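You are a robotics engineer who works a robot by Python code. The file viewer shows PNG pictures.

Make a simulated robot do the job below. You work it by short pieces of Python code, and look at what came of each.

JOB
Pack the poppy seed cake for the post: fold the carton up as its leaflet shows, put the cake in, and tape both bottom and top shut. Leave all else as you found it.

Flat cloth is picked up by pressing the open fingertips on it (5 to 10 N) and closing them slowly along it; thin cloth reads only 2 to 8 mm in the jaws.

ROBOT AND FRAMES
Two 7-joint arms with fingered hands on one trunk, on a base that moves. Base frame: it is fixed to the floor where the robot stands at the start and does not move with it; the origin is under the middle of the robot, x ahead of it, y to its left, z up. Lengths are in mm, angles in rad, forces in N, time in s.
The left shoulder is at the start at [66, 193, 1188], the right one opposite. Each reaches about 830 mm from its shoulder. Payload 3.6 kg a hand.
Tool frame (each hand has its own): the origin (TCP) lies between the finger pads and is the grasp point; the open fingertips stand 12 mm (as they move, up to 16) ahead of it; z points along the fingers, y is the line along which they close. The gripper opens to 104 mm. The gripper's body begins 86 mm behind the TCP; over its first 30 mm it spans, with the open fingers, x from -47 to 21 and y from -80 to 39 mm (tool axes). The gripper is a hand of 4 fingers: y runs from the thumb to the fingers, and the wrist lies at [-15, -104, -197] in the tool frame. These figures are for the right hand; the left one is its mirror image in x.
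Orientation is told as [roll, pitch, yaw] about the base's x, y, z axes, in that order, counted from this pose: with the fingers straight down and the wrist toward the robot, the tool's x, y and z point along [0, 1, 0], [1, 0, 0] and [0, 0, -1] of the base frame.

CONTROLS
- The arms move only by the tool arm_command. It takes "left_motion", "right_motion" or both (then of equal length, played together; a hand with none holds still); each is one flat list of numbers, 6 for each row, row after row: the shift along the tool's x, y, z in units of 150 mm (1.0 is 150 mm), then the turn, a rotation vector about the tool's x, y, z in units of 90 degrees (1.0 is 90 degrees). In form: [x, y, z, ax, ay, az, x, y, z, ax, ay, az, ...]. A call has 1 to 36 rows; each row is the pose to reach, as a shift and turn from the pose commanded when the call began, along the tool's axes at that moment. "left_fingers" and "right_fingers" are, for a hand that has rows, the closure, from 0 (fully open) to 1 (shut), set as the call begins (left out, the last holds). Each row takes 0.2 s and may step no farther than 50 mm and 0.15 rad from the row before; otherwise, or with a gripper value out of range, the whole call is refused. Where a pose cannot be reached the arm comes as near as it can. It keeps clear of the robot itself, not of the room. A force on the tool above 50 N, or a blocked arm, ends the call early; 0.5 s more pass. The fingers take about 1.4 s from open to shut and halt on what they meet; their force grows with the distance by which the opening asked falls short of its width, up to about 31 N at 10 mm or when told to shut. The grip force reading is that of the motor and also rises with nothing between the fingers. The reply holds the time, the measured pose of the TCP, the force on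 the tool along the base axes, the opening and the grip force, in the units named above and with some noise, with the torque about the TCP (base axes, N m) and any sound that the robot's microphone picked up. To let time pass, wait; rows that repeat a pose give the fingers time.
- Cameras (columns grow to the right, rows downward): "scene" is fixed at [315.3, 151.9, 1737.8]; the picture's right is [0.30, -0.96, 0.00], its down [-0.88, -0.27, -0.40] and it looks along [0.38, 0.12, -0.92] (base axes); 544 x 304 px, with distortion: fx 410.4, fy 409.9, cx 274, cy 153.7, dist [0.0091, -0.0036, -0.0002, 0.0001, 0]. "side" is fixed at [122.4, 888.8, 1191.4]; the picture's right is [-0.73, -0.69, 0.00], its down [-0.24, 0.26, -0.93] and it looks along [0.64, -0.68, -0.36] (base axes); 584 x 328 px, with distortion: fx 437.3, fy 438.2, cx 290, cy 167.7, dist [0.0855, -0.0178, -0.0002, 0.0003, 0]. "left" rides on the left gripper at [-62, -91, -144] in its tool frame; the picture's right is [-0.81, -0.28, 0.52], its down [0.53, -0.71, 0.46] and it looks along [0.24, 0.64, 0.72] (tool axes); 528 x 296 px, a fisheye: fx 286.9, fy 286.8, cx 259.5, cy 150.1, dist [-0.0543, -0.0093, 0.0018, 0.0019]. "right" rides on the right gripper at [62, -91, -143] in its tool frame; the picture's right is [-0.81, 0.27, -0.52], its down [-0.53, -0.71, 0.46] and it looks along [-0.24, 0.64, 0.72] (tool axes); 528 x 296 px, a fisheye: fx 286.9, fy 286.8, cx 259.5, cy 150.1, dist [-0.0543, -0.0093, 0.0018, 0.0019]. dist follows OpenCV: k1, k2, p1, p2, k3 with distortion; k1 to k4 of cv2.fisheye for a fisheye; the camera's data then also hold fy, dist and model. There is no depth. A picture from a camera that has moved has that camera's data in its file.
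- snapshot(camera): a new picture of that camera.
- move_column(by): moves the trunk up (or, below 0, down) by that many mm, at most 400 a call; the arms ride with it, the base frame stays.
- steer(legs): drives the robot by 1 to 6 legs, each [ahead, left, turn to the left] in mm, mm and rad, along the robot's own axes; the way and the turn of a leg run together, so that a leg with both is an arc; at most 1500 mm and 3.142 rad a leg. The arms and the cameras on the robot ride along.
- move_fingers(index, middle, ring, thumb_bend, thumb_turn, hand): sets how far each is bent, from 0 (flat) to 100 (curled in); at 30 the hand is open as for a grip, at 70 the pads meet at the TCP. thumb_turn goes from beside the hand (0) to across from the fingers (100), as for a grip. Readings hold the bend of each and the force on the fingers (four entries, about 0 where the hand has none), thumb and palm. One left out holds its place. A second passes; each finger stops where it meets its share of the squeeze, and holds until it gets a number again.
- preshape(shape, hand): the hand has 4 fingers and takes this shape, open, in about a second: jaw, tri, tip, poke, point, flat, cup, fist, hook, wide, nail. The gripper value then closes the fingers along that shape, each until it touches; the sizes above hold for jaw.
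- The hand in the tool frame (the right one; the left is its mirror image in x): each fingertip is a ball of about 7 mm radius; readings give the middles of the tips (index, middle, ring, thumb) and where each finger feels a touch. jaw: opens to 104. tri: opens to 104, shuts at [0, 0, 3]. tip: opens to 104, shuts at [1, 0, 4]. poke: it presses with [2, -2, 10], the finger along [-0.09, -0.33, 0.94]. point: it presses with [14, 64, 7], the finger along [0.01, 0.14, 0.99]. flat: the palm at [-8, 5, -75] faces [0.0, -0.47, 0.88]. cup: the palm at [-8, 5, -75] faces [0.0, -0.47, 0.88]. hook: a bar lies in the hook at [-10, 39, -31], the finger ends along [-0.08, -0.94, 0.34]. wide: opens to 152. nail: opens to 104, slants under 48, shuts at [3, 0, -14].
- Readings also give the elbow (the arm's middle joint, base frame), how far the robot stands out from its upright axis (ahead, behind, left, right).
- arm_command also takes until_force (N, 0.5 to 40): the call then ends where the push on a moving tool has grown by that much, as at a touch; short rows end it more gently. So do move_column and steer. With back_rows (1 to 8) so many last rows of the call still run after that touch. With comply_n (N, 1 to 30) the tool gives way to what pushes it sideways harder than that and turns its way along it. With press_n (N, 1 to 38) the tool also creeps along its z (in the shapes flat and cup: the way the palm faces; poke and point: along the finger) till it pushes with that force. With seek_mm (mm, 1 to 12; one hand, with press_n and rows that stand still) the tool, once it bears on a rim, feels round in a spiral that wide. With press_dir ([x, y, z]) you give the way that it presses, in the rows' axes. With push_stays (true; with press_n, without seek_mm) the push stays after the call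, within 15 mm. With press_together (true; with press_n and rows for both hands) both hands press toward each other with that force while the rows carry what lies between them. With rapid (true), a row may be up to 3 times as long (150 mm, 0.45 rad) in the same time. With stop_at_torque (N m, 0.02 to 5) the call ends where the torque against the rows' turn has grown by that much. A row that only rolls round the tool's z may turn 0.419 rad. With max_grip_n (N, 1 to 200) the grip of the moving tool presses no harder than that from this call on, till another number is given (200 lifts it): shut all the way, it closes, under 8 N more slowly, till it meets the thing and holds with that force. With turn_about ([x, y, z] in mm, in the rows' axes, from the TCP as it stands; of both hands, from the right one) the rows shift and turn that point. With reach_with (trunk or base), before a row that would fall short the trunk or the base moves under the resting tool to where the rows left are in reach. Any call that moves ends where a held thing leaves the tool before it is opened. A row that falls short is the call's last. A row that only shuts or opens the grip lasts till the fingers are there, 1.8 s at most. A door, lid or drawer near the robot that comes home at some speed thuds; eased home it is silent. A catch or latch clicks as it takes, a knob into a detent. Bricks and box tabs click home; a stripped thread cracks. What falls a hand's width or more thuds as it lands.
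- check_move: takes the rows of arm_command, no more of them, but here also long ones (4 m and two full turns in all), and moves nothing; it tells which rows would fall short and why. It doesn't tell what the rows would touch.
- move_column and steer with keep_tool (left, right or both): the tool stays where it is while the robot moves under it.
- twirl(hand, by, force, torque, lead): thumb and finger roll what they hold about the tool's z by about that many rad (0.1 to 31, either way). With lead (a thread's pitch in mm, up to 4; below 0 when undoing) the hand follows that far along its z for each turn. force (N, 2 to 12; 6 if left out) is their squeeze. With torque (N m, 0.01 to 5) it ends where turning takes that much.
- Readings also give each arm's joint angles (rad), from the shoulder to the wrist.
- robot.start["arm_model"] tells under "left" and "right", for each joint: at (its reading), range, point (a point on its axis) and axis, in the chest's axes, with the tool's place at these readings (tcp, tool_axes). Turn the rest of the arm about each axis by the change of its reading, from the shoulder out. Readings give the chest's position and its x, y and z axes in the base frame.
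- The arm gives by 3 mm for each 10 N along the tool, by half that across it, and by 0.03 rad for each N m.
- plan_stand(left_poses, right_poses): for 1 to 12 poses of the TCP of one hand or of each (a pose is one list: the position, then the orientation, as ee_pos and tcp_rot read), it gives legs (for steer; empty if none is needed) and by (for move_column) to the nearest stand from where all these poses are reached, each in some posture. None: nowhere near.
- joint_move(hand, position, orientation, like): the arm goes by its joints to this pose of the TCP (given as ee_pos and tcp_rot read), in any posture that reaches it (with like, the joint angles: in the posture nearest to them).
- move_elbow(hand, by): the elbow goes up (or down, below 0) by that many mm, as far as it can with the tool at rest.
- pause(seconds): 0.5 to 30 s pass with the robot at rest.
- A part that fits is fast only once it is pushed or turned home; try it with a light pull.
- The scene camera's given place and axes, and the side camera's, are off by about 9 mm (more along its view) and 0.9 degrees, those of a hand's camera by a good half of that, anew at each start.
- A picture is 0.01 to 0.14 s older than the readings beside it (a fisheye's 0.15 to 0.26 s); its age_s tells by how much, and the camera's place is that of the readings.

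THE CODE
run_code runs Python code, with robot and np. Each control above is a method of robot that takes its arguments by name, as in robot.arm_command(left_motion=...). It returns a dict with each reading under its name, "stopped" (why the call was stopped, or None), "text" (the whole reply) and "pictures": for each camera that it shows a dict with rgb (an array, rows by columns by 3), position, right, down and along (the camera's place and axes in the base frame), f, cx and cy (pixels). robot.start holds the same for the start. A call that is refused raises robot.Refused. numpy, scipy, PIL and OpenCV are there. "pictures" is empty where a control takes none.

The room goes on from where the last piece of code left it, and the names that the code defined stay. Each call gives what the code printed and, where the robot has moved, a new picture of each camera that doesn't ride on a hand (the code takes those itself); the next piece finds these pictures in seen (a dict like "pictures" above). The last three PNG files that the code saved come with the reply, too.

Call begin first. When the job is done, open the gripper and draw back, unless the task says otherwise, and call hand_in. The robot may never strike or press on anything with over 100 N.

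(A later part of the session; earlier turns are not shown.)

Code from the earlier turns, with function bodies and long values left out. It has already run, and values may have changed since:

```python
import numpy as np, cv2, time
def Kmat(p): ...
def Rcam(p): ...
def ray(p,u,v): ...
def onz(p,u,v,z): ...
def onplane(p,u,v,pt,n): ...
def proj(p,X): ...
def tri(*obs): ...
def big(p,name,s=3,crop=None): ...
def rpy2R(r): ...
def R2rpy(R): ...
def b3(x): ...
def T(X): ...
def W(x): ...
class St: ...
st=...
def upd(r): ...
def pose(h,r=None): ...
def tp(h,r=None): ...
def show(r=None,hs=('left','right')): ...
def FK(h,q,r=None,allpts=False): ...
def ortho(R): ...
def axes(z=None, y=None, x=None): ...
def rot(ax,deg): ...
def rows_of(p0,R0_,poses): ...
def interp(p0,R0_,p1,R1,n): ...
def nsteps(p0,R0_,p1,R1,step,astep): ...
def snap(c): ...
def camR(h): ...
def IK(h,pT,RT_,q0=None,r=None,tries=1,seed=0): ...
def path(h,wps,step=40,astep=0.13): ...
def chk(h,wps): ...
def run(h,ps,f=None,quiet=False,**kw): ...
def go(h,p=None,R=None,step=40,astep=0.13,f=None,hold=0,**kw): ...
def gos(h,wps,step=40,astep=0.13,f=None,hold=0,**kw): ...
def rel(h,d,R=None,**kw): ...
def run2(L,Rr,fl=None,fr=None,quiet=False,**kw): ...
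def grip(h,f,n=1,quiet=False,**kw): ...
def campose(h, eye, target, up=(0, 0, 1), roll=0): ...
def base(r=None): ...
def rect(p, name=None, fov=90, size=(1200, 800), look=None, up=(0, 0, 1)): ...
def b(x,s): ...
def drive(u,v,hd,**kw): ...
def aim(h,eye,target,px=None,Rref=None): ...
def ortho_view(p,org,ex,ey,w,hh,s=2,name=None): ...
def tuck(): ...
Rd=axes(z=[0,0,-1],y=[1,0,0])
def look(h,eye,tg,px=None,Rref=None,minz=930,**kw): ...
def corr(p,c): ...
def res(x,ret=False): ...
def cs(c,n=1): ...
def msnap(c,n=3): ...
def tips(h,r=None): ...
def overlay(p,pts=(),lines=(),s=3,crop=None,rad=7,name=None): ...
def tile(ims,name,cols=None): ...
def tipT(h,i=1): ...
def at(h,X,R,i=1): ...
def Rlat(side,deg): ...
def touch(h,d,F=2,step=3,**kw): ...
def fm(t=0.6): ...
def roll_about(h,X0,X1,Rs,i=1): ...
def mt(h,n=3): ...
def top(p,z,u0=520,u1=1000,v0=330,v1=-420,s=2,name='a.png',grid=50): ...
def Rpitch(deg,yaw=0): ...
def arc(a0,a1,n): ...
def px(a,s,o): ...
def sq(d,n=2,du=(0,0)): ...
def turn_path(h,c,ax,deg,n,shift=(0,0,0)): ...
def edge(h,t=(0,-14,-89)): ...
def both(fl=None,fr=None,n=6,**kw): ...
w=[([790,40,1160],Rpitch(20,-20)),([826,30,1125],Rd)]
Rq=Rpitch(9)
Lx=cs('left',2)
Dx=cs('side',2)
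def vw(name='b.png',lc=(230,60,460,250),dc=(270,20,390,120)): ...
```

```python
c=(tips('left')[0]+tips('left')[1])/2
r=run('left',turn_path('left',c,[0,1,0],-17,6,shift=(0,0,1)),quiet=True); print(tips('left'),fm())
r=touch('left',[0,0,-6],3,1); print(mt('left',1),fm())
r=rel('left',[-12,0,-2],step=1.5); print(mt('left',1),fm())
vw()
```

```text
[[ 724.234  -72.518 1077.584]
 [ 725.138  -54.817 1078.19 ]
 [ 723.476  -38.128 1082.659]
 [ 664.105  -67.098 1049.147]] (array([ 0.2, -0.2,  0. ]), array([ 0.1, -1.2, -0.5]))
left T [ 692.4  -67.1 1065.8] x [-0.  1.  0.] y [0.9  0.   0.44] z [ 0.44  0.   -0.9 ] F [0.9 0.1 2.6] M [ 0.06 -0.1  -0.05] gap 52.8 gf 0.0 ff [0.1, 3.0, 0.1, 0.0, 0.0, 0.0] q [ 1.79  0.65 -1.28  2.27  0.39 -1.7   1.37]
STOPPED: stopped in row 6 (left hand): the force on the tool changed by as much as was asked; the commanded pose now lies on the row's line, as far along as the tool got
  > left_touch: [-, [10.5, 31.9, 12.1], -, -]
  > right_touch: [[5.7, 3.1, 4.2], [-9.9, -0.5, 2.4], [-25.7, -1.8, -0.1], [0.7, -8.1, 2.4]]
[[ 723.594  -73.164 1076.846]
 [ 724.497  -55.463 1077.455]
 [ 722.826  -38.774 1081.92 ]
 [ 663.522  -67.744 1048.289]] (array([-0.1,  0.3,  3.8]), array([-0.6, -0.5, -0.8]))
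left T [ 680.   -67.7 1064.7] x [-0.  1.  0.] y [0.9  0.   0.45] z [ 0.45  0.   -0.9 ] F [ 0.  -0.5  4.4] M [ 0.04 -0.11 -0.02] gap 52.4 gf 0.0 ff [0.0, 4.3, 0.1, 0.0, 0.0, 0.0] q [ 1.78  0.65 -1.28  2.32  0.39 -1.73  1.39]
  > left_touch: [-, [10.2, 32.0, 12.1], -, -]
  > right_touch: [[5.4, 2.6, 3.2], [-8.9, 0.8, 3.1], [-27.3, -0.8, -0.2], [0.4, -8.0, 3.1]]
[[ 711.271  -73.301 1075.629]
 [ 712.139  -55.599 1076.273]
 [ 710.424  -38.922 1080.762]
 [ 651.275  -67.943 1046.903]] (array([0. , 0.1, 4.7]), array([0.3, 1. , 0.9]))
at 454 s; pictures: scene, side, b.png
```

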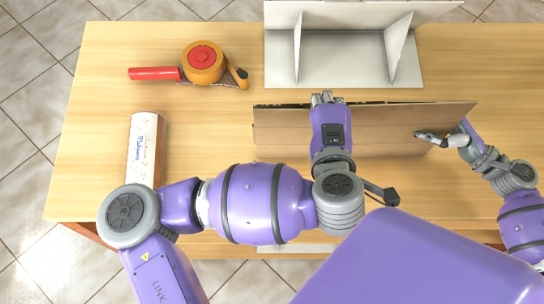

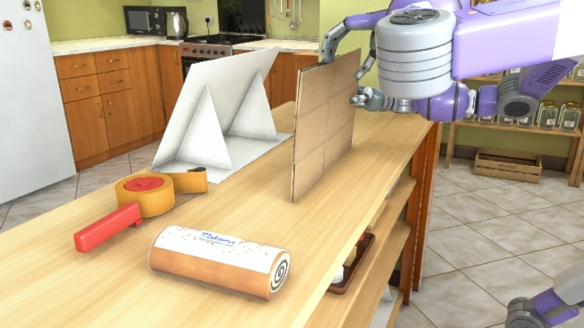

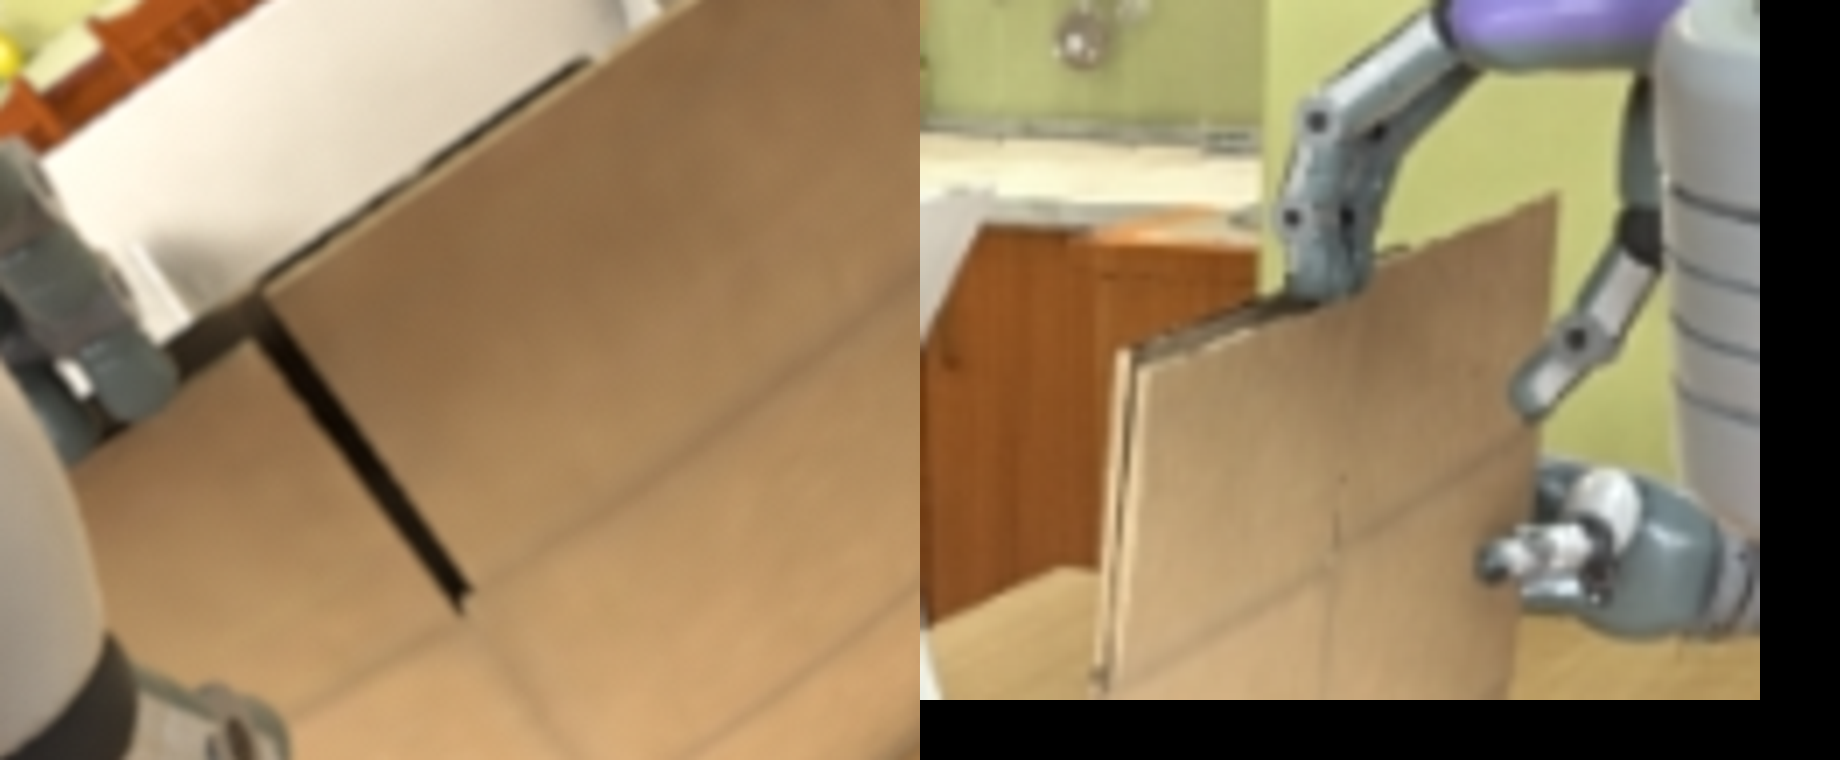

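```python
rel('left',[12,0,2],step=2,quiet=True); rel('left',[0,0,25],quiet=True)
Rq=Rpitch(15)
gos('left',[([728,-5,1100],Rq),([730,-5,1047],Rq)],step=15,quiet=True)
grip('left',1,n=7,max_grip_n=12); print(st.r['left_fingertips'])
grip('right',0.3,n=6,quiet=True)
p,R=tp('right')
Rr=Rpitch(-5)
w=[(p+[0,-30,0],None),(p+[0,-30,190],None),([735,-220,1135],Rpitch(15,25)),([733,-135,1110],Rr)]
print(chk('right',w+[([733,-135,1045],Rr)]))
gos('right',w,step=30)
Sx=cs('scene'); Rx=cs('right'); tile([top(Rx,1070,u0=690,u1=790,v0=110,v1=-250,s=4,name=None,grid=20),overlay(Rx,s=2.5)],'b.png',1)
```

```text
left T [ 731.3   -5.  1046.8] x [ 0.  1. -0.] y [ 0.97 -0.    0.26] z [ 0.26 -0.   -0.97] F [-0.2  0.9 -0.5] M [ 0.04  0.08 -0.09] gap 5.4 gf 12.0 ff [5.8, 4.4, 1.4, 0.1, 11.8, 0.0] q [ 1.77  0.79 -1.18  2.08  0.66 -1.48  1.16]
  > left_touch: [[-5.7, 4.8, 3.2], [10.9, 5.4, 2.9], [26.8, 4.4, -1.3], [0.4, -6.5, 4.5]]
  > right_touch: [[8.2, 2.8, 4.5], [-9.0, 0.0, 2.2], [-26.8, -2.7, 0.3], [-0.3, -7.7, 2.7]]
[[-4.1, 10.3, 4.2], [12.1, 8.1, 3.6], [27.3, 10.4, 0.4], [0.2, -11.0, 3.0]]
['every row is in reach']
right T [ 732.6 -136.  1109.2] x [ 0.  1. -0.] y [ 1.   -0.   -0.09] z [-0.09 -0.   -1.  ] F [ 0.3 -0.2  0.3] M [ 0.    0.01 -0.04] gap 74.4 gf 0.0 ff [0.0, 0.0, 0.1, 0.1, 0.0, 0.1] q [ 2.09  0.32 -1.22  1.55  1.08 -1.72  1.1 ]
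  > left_touch: [[-5.6, 4.8, 3.8], [11.0, 4.2, 2.6], [27.5, 3.0, -1.1], [0.1, -6.2, 4.5]]
at 470 s; pictures: scene, side, b.png
```

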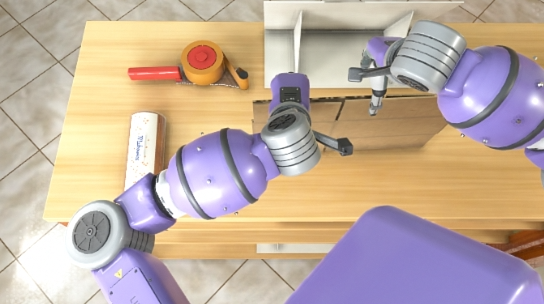

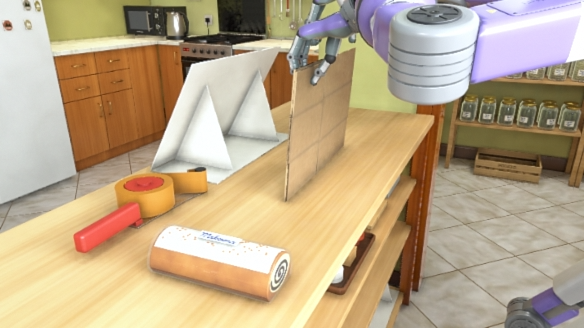

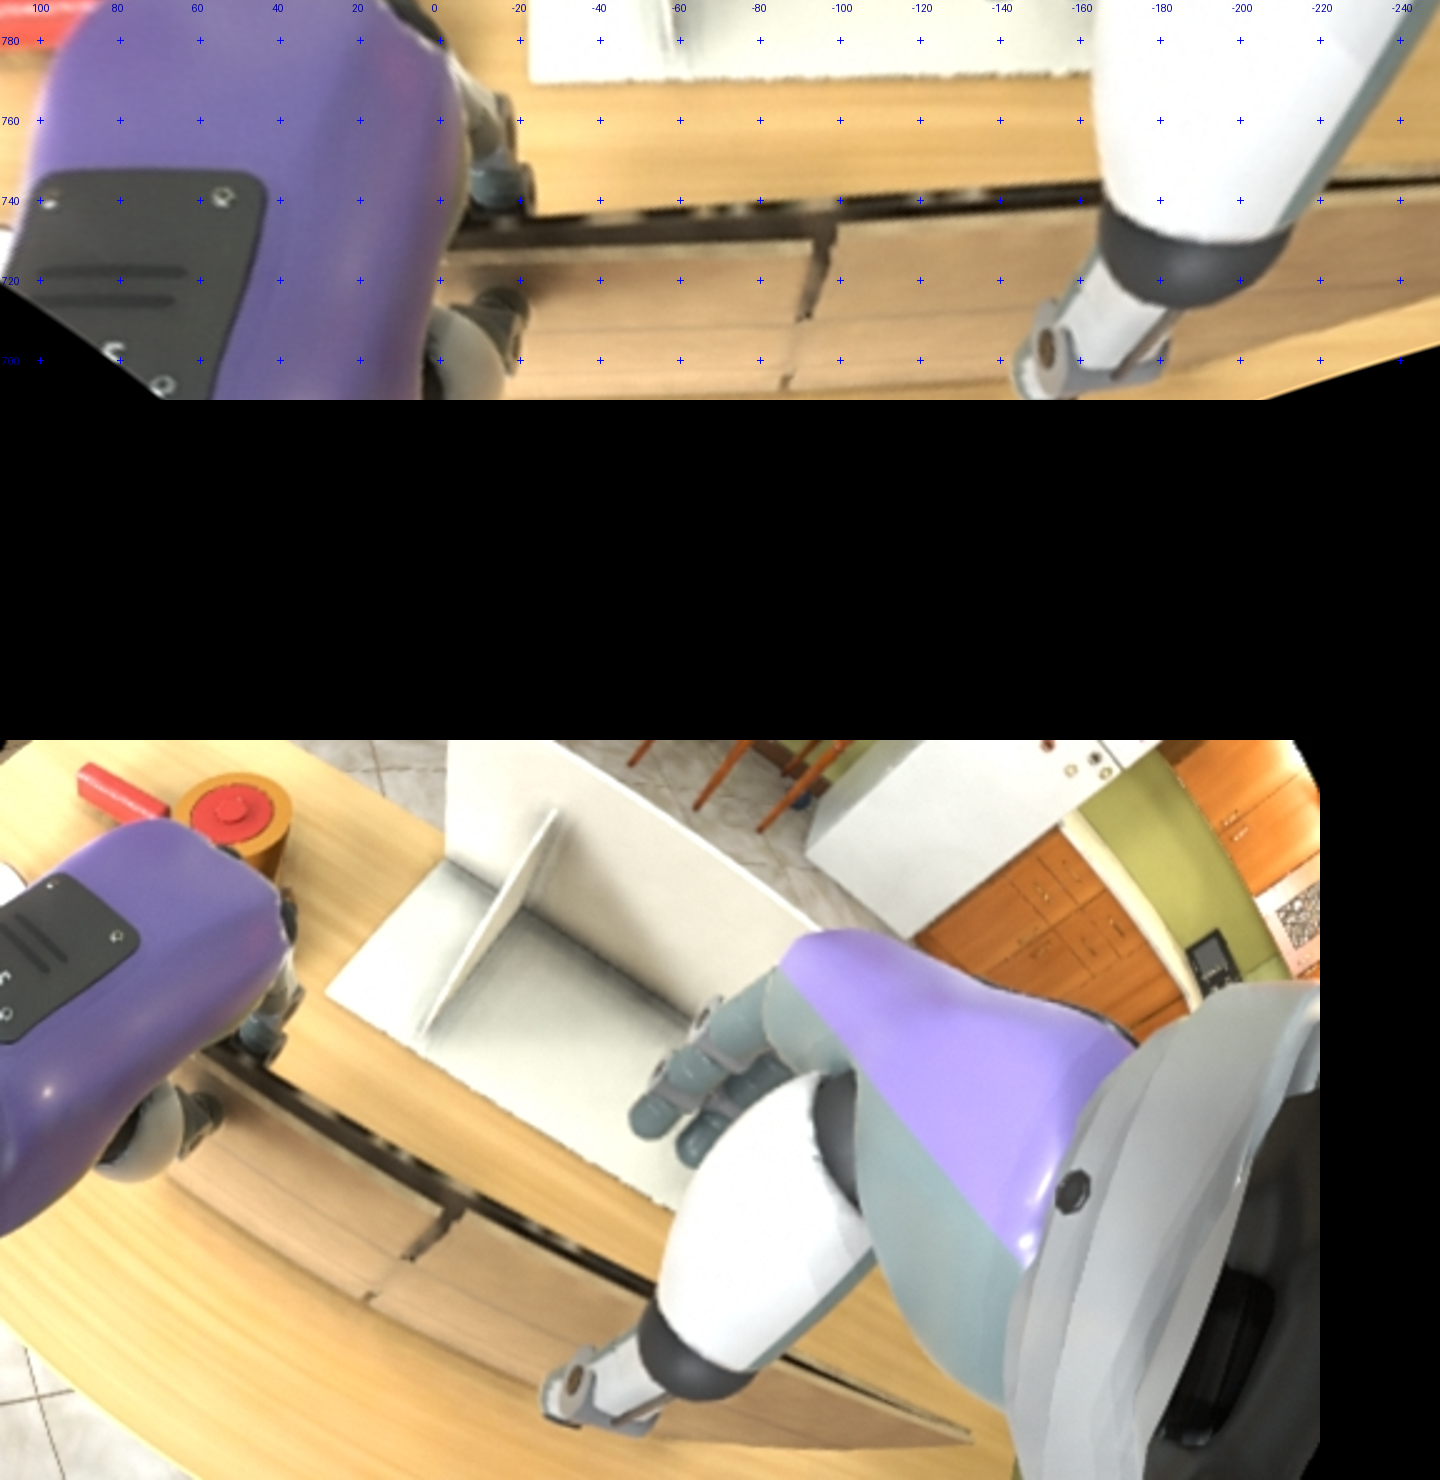

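```python
go('right',[739,-132,1050],Rr,step=12,quiet=True); grip('right',1,n=7,max_grip_n=15)
grip('left',0.5,n=6,quiet=True); rel('left',[0,0,45],quiet=True)
Rq=Rpitch(26)
go('left',*at('left',[727,-8,1092],Rq),quiet=True); robot.pause(seconds=0.5)
def rv(name='b.png'):
    Rx=cs('right',2); Dx=cs('side',2)
    tile([top(Rx,1068,u0=670,u1=790,v0=80,v1=-170,s=4,name=None,grid=20),overlay(Dx,s=5,crop=(250,20,400,210))],name,2); return Rx,Dx
print(mt('left',1)); rv()
```

```text
right T [ 740.7 -131.8 1049.6] x [-0.    1.    0.01] y [ 1.    0.   -0.08] z [-0.08  0.01 -1.  ] F [ 0.2 -0.2  0.3] M [ 0.02 -0.04  0.11] gap 4.1 gf 15.3 ff [7.5, 3.2, 3.1, 0.0, 14.2, 0.0] q [ 1.98  0.34 -1.26  1.58  1.   -1.63  1.13]
  > left_touch: [[-6.1, 4.3, 2.9], [11.5, 4.6, 3.4], [28.2, 2.9, -1.5], [1.1, -5.9, 3.8]]
  > right_touch: [[5.4, 1.6, 5.0], [-10.2, 0.8, 3.6], [-27.3, 0.5, 0.9], [0.1, -9.2, 2.0]]
[[ 726.761  -22.527 1092.637]
 [ 726.281   -6.828 1092.241]
 [ 725.846   10.084 1096.315]
 [ 666.202  -17.443 1063.958]]
at 480 s; pictures: scene, side, b.png
```

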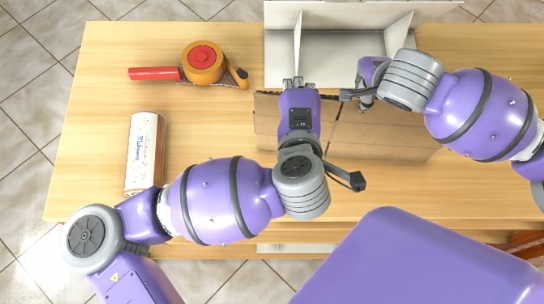

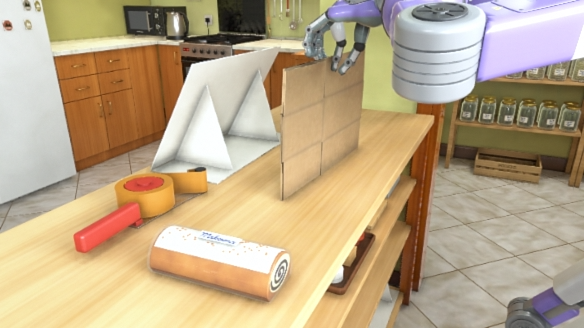

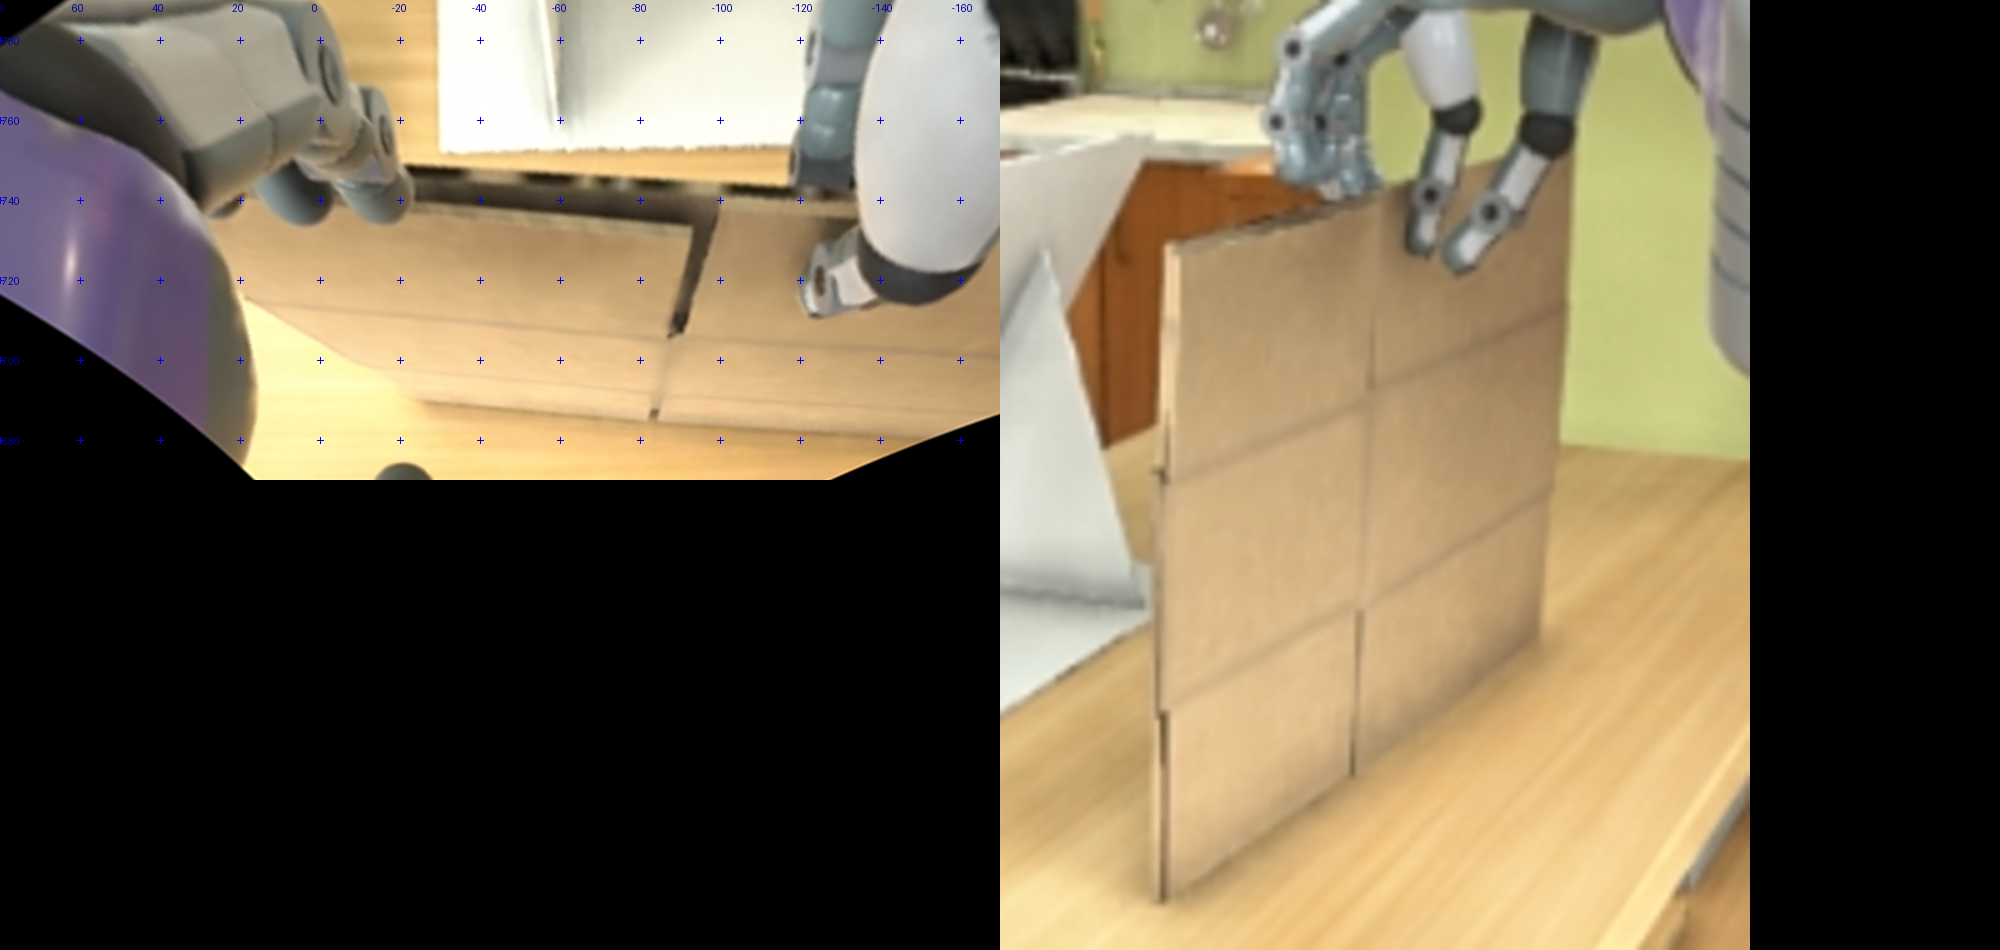

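```python
Rq=Rpitch(26,-4)
go('left',*at('left',[739.5,-12,1086],Rq),quiet=True)
r=touch('left',[0,0,-14],3.5,1.2); print(mt('left',1),fm())
r=rel('left',[-22,0,-3.5],step=1.5); print(mt('left',1),fm())
rv()
```

```text
left T [ 709.5  -20.9 1069.4] x [ 0.07  1.   -0.  ] y [ 0.9  -0.06  0.44] z [ 0.44 -0.03 -0.9 ] F [0.7 1.3 2.2] M [ 0.03 -0.07  0.03] gap 52.6 gf 0.0 ff [0.1, 2.0, 0.0, 0.0, 0.0, 0.0] q [ 1.73  0.83 -1.18  2.27  0.46 -1.47  1.23]
STOPPED: stopped in row 9 (left hand): the force on the tool changed by as much as was asked; the commanded pose now lies on the row's line, as far along as the tool got
  > left_touch: [-, [10.9, 32.6, 12.2], -, -]
  > right_touch: [[3.8, 2.0, 5.0], [-9.4, 0.5, 3.7], [-26.5, -1.5, -0.1], [-1.1, -8.2, 2.6]]
[[ 740.523  -28.696 1080.421]
 [ 740.426  -12.252 1081.488]
 [ 741.754    3.898 1084.155]
 [ 680.522  -19.576 1051.57 ]] (array([0.1, 0.5, 2.2]), array([0.3, 0.3, 0. ]))
left T [ 687.4  -21.1 1068.9] x [0.07 1.   0.  ] y [ 0.89 -0.06  0.45] z [ 0.45 -0.03 -0.89] F [ 1.2 -0.7  4.9] M [ 0.05 -0.17 -0.02] gap 52.7 gf 0.0 ff [0.0, 5.1, 0.1, 0.1, 0.1, 0.0] q [ 1.71  0.85 -1.18  2.35  0.44 -1.52  1.26]
  > left_touch: [-, [14.4, 31.8, 11.9], -, -]
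  > right_touch: [[5.7, -0.8, 5.2], [-11.4, 0.9, 5.1], [-27.9, 0.8, 0.7], [-0.5, -8.4, 2.0]]
[[ 718.244  -28.668 1080.199]
 [ 719.117  -12.49  1080.198]
 [ 719.459    3.924 1083.953]
 [ 658.512  -19.506 1050.809]] (array([ 0.2,  0.2, -1.1]), array([-0.3, -0.4,  2.4]))
at 489 s; pictures: scene, side, b.png
```

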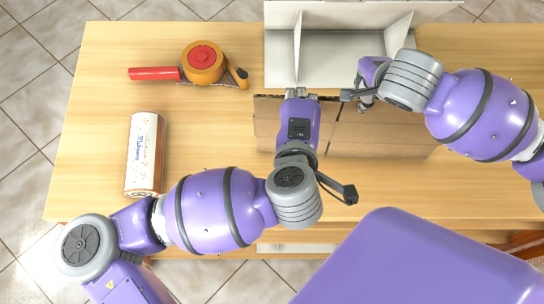

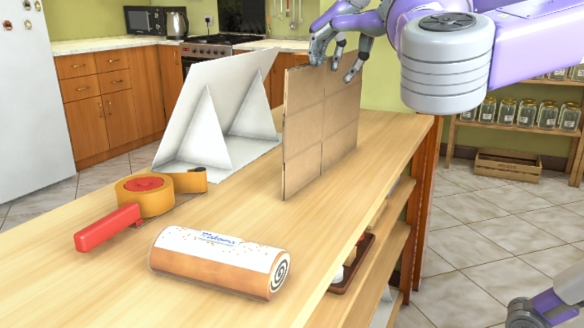

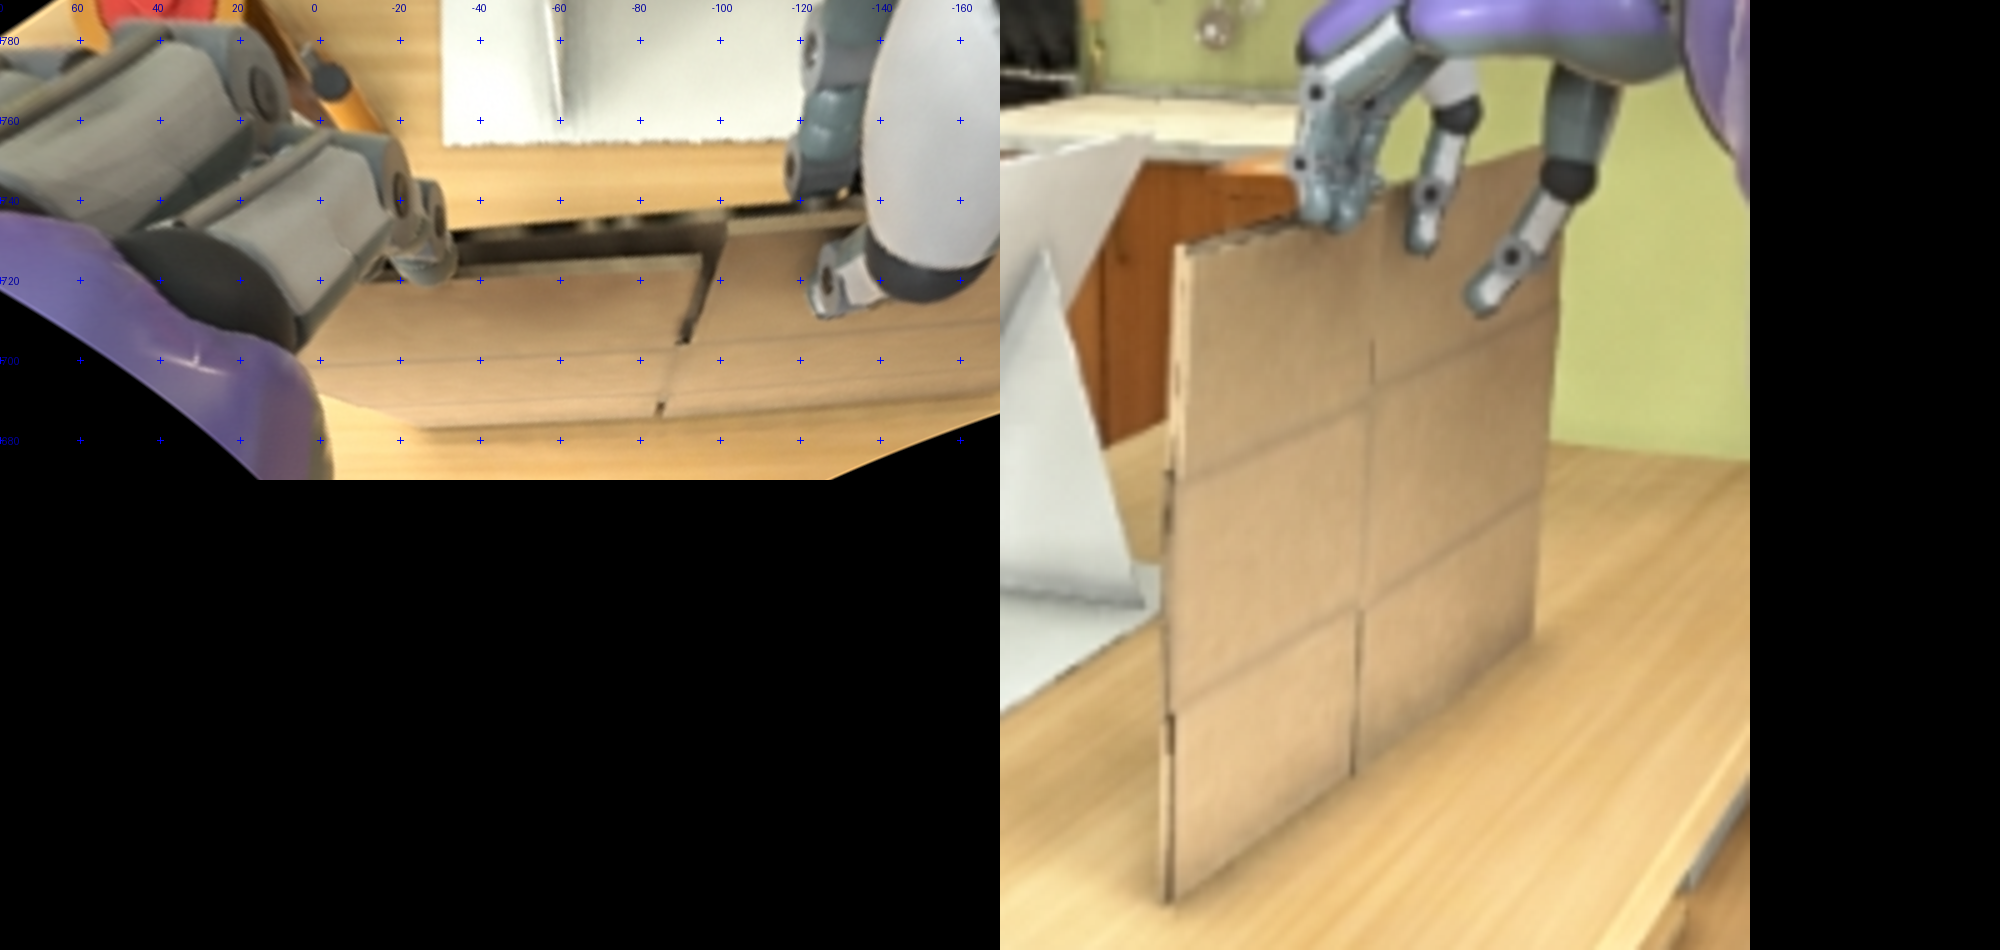

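```python
rel('left',[0,0,18],quiet=True)
grip('right',1,max_grip_n=28,n=3,quiet=True)
r=touch('right',[0,0,-14],6,1.2); print(fm(1))
rel('left',[-25,25,10],quiet=True); robot.pause(seconds=0.5)
rv()
```

```text
right T [ 738.6 -130.5 1051.6] x [0.   1.   0.01] y [ 1.    0.   -0.08] z [-0.08  0.01 -1.  ] F [-0.3  0.4  1.4] M [-0.02 -0.06  0.01] gap 0.2 gf 27.9 ff [17.3, 6.6, 1.8, 0.0, 25.4, 0.0] q [ 1.97  0.34 -1.27  1.59  0.98 -1.63  1.14]
STOPPED: stopped in row 5 (right hand): the force on the tool changed by as much as was asked; the commanded pose now lies on the row's line, as far along as the tool got
  > right_touch: [[6.8, 3.0, 4.8], [-10.8, -0.7, 4.1], [-27.6, -1.8, 0.2], [0.8, -6.4, 2.9]]
(array([ 0.5,  0.8, -0.6]), array([ 0.7, -0.7,  2.5]))
at 494 s; pictures: scene, side, b.png
```

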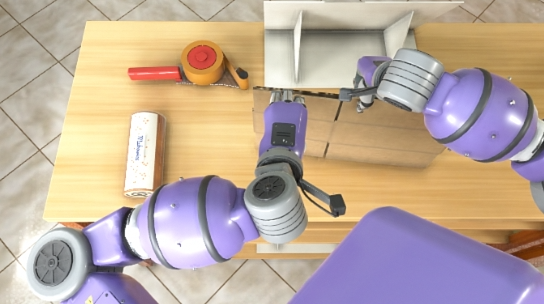

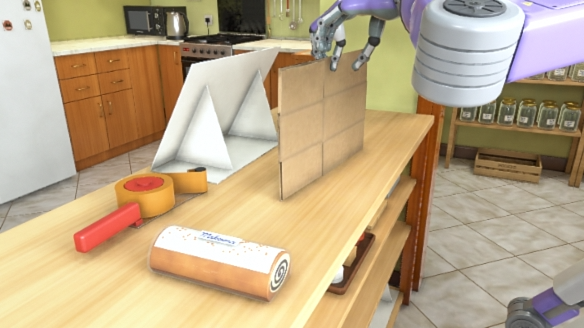

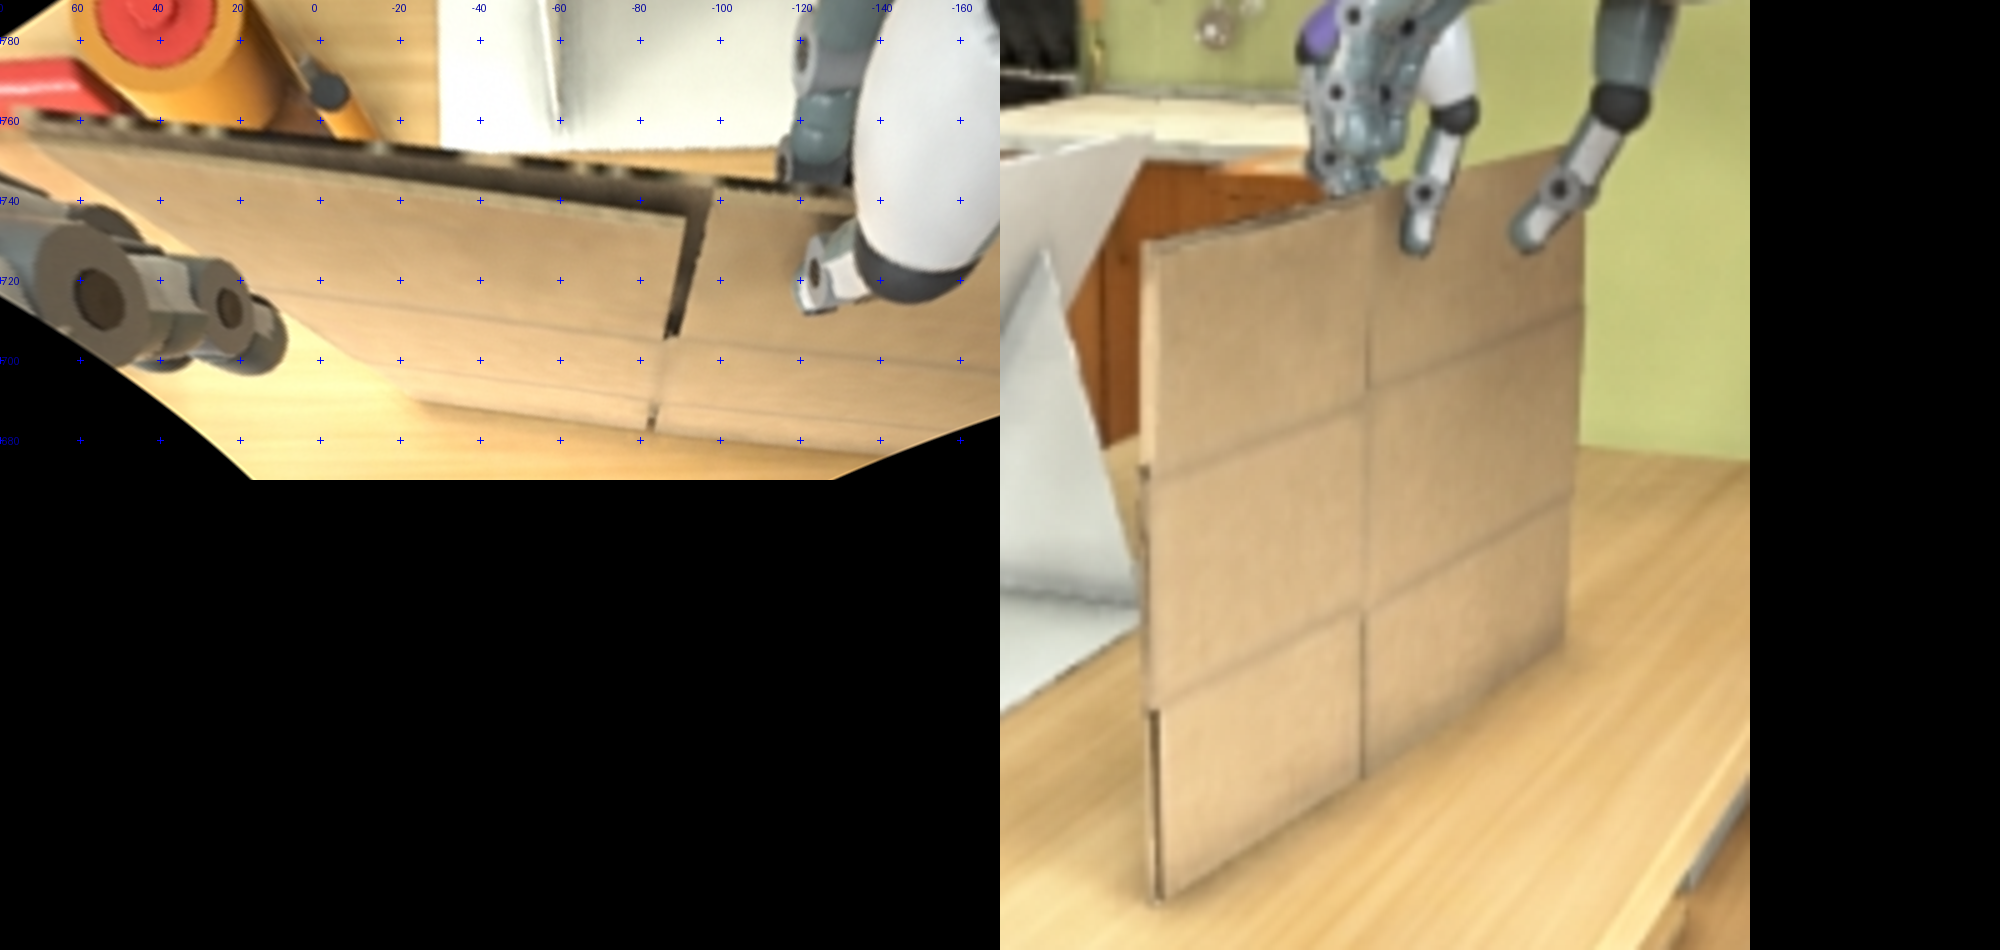

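```python
rel('right',[0,0,-1.5],quiet=True); print(fm())
Rq=Rpitch(26,-7)
go('left',*at('left',[741.5,-14,1088],Rq),quiet=True); m=mt('left',3); print(m)
rel('left',[741.5-m[1,0],0,0],quiet=True)
r=touch('left',[0,0,-16],3.5,1.2); print(mt('left',2),fm())
rv()
```

```text
(array([-0. ,  0.3,  0.1]), array([0.7, 2.1, 3.9]))
[[ 737.65   -29.821 1087.1  ]
 [ 740.041  -13.693 1086.704]
 [ 740.701    2.658 1090.797]
 [ 678.159  -17.405 1058.424]]
left T [ 710.1  -21.  1066.2] x [ 0.12  0.99 -0.  ] y [ 0.89 -0.11  0.44] z [ 0.44 -0.06 -0.9 ] F [-0.7 -0.1  0.4] M [ 0.01 -0.03  0.02] gap 52.1 gf 0.1 ff [0.3, 0.8, 0.1, 0.1, 0.0, 0.0] q [ 1.7   0.86 -1.16  2.27  0.48 -1.39  1.18]
STOPPED: stopped in row 14 (left hand): the force on the tool changed by as much as was asked; the commanded pose now lies on the row's line, as far along as the tool got
  > left_touch: [[-0.9, 36.8, 10.6], [11.6, 34.0, 11.2], -, -]
  > right_touch: [[6.0, 0.7, 5.1], [-10.1, -0.1, 4.3], [-26.9, -2.1, -0.1], [-0.5, -8.4, 3.5]]
[[ 740.131  -29.957 1076.9  ]
 [ 742.504  -13.827 1076.509]
 [ 743.149    2.523 1080.608]
 [ 680.599  -17.598 1048.287]] (array([-1. ,  0.6,  1.4]), array([ 1.4, -0.1, -0.1]))
at 503 s; pictures: scene, side, b.png
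```

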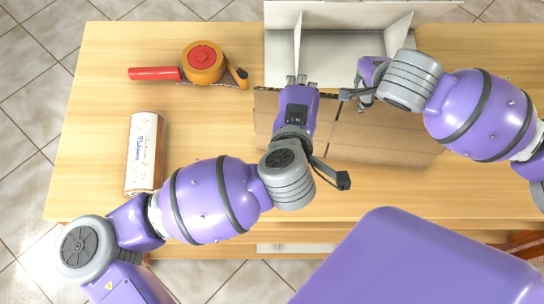

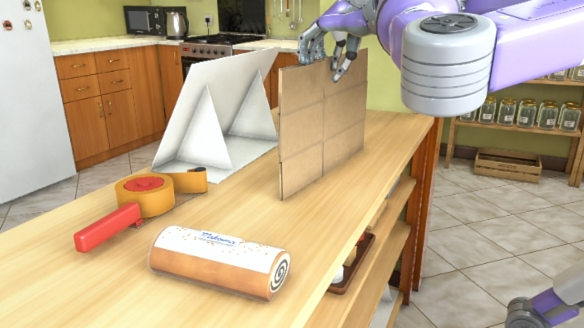

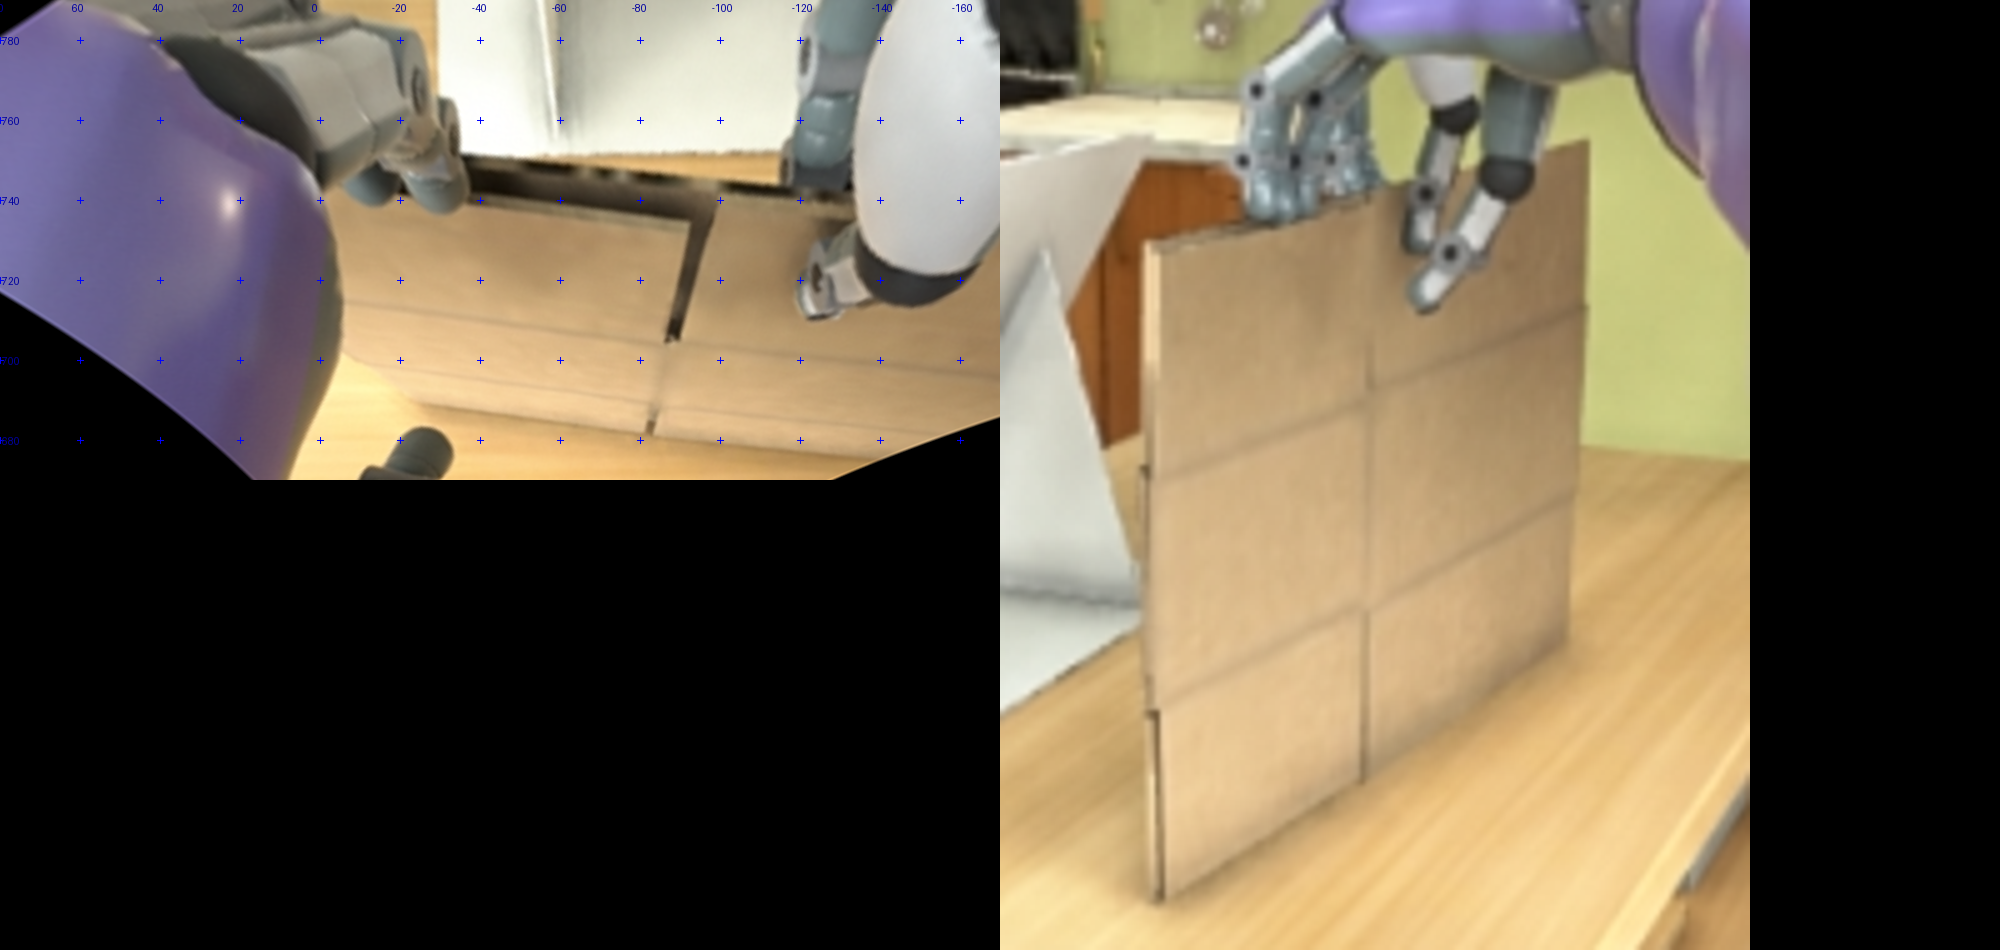

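```python
def pdir(h,d): return [float(x) for x in tp(h)[1].T@np.array(d,float)]
r=upd(robot.arm_command(right_motion=[0.]*18,press_n=4,press_dir=pdir('right',[0,0,-1]),push_stays=True)); show(r,('right',))
p,R=tp('left')
ps=[(p,R)]*3+path('left',[(p+[-24,3,0],R,16)])
r=run('left',ps,press_n=3,press_dir=pdir('left',[0,0,-1])); show(r,('right',)); print(tips('left'))
rv()
```

```text
right T [ 740.2 -130.4 1050.7] x [0.01 1.   0.01] y [ 1.   -0.01 -0.08] z [-0.08  0.01 -1.  ] F [0.1 0.8 4.1] M [-0.05 -0.02 -0.06] gap 0.2 gf 28.2 ff [19.8, 7.2, 1.0, 0.1, 27.4, 0.1] q [ 1.97  0.33 -1.26  1.58  0.98 -1.63  1.14]
  > left_touch: [-, [11.7, 32.3, 12.9], -, -]
  > right_touch: [[6.2, 1.0, 3.9], [-9.5, -0.3, 4.2], [-27.1, -1.9, 0.8], [-1.1, -7.3, 2.9]]
left T [ 685.9  -17.7 1055.8] x [ 0.12  0.99 -0.  ] y [ 0.89 -0.11  0.44] z [ 0.43 -0.06 -0.9 ] F [ 0.2 -0.1 -0.3] M [0.   0.01 0.02] gap 52.0 gf 0.1 ff [0.0, 0.0, 0.0, 0.0, 0.1, 0.0] q [ 1.66  0.9  -1.16  2.35  0.46 -1.43  1.22]
  > right_touch: [[6.3, 1.0, 4.1], [-9.4, -0.2, 4.5], [-28.5, -3.5, -0.5], [-1.7, -7.9, 3.1]]
right T [ 740.1 -130.3 1050.7] x [0.   1.   0.01] y [ 1.   -0.   -0.08] z [-0.08  0.01 -1.  ] F [1.1 0.2 3.3] M [-0.02 -0.04 -0.07] gap 0.2 gf 27.5 ff [19.3, 6.1, 1.1, 0.0, 26.6, 0.0] q [ 1.97  0.34 -1.26  1.58  0.98 -1.63  1.14]
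  > right_touch: [[6.3, 1.0, 4.1], [-9.4, -0.2, 4.5], [-28.5, -3.5, -0.5], [-1.7, -7.9, 3.1]]
[[ 716.467  -26.972 1066.673]
 [ 718.356  -10.581 1066.452]
 [ 719.535    5.507 1070.353]
 [ 656.921  -14.549 1038.116]]
at 508 s; pictures: scene, side, b.png
```

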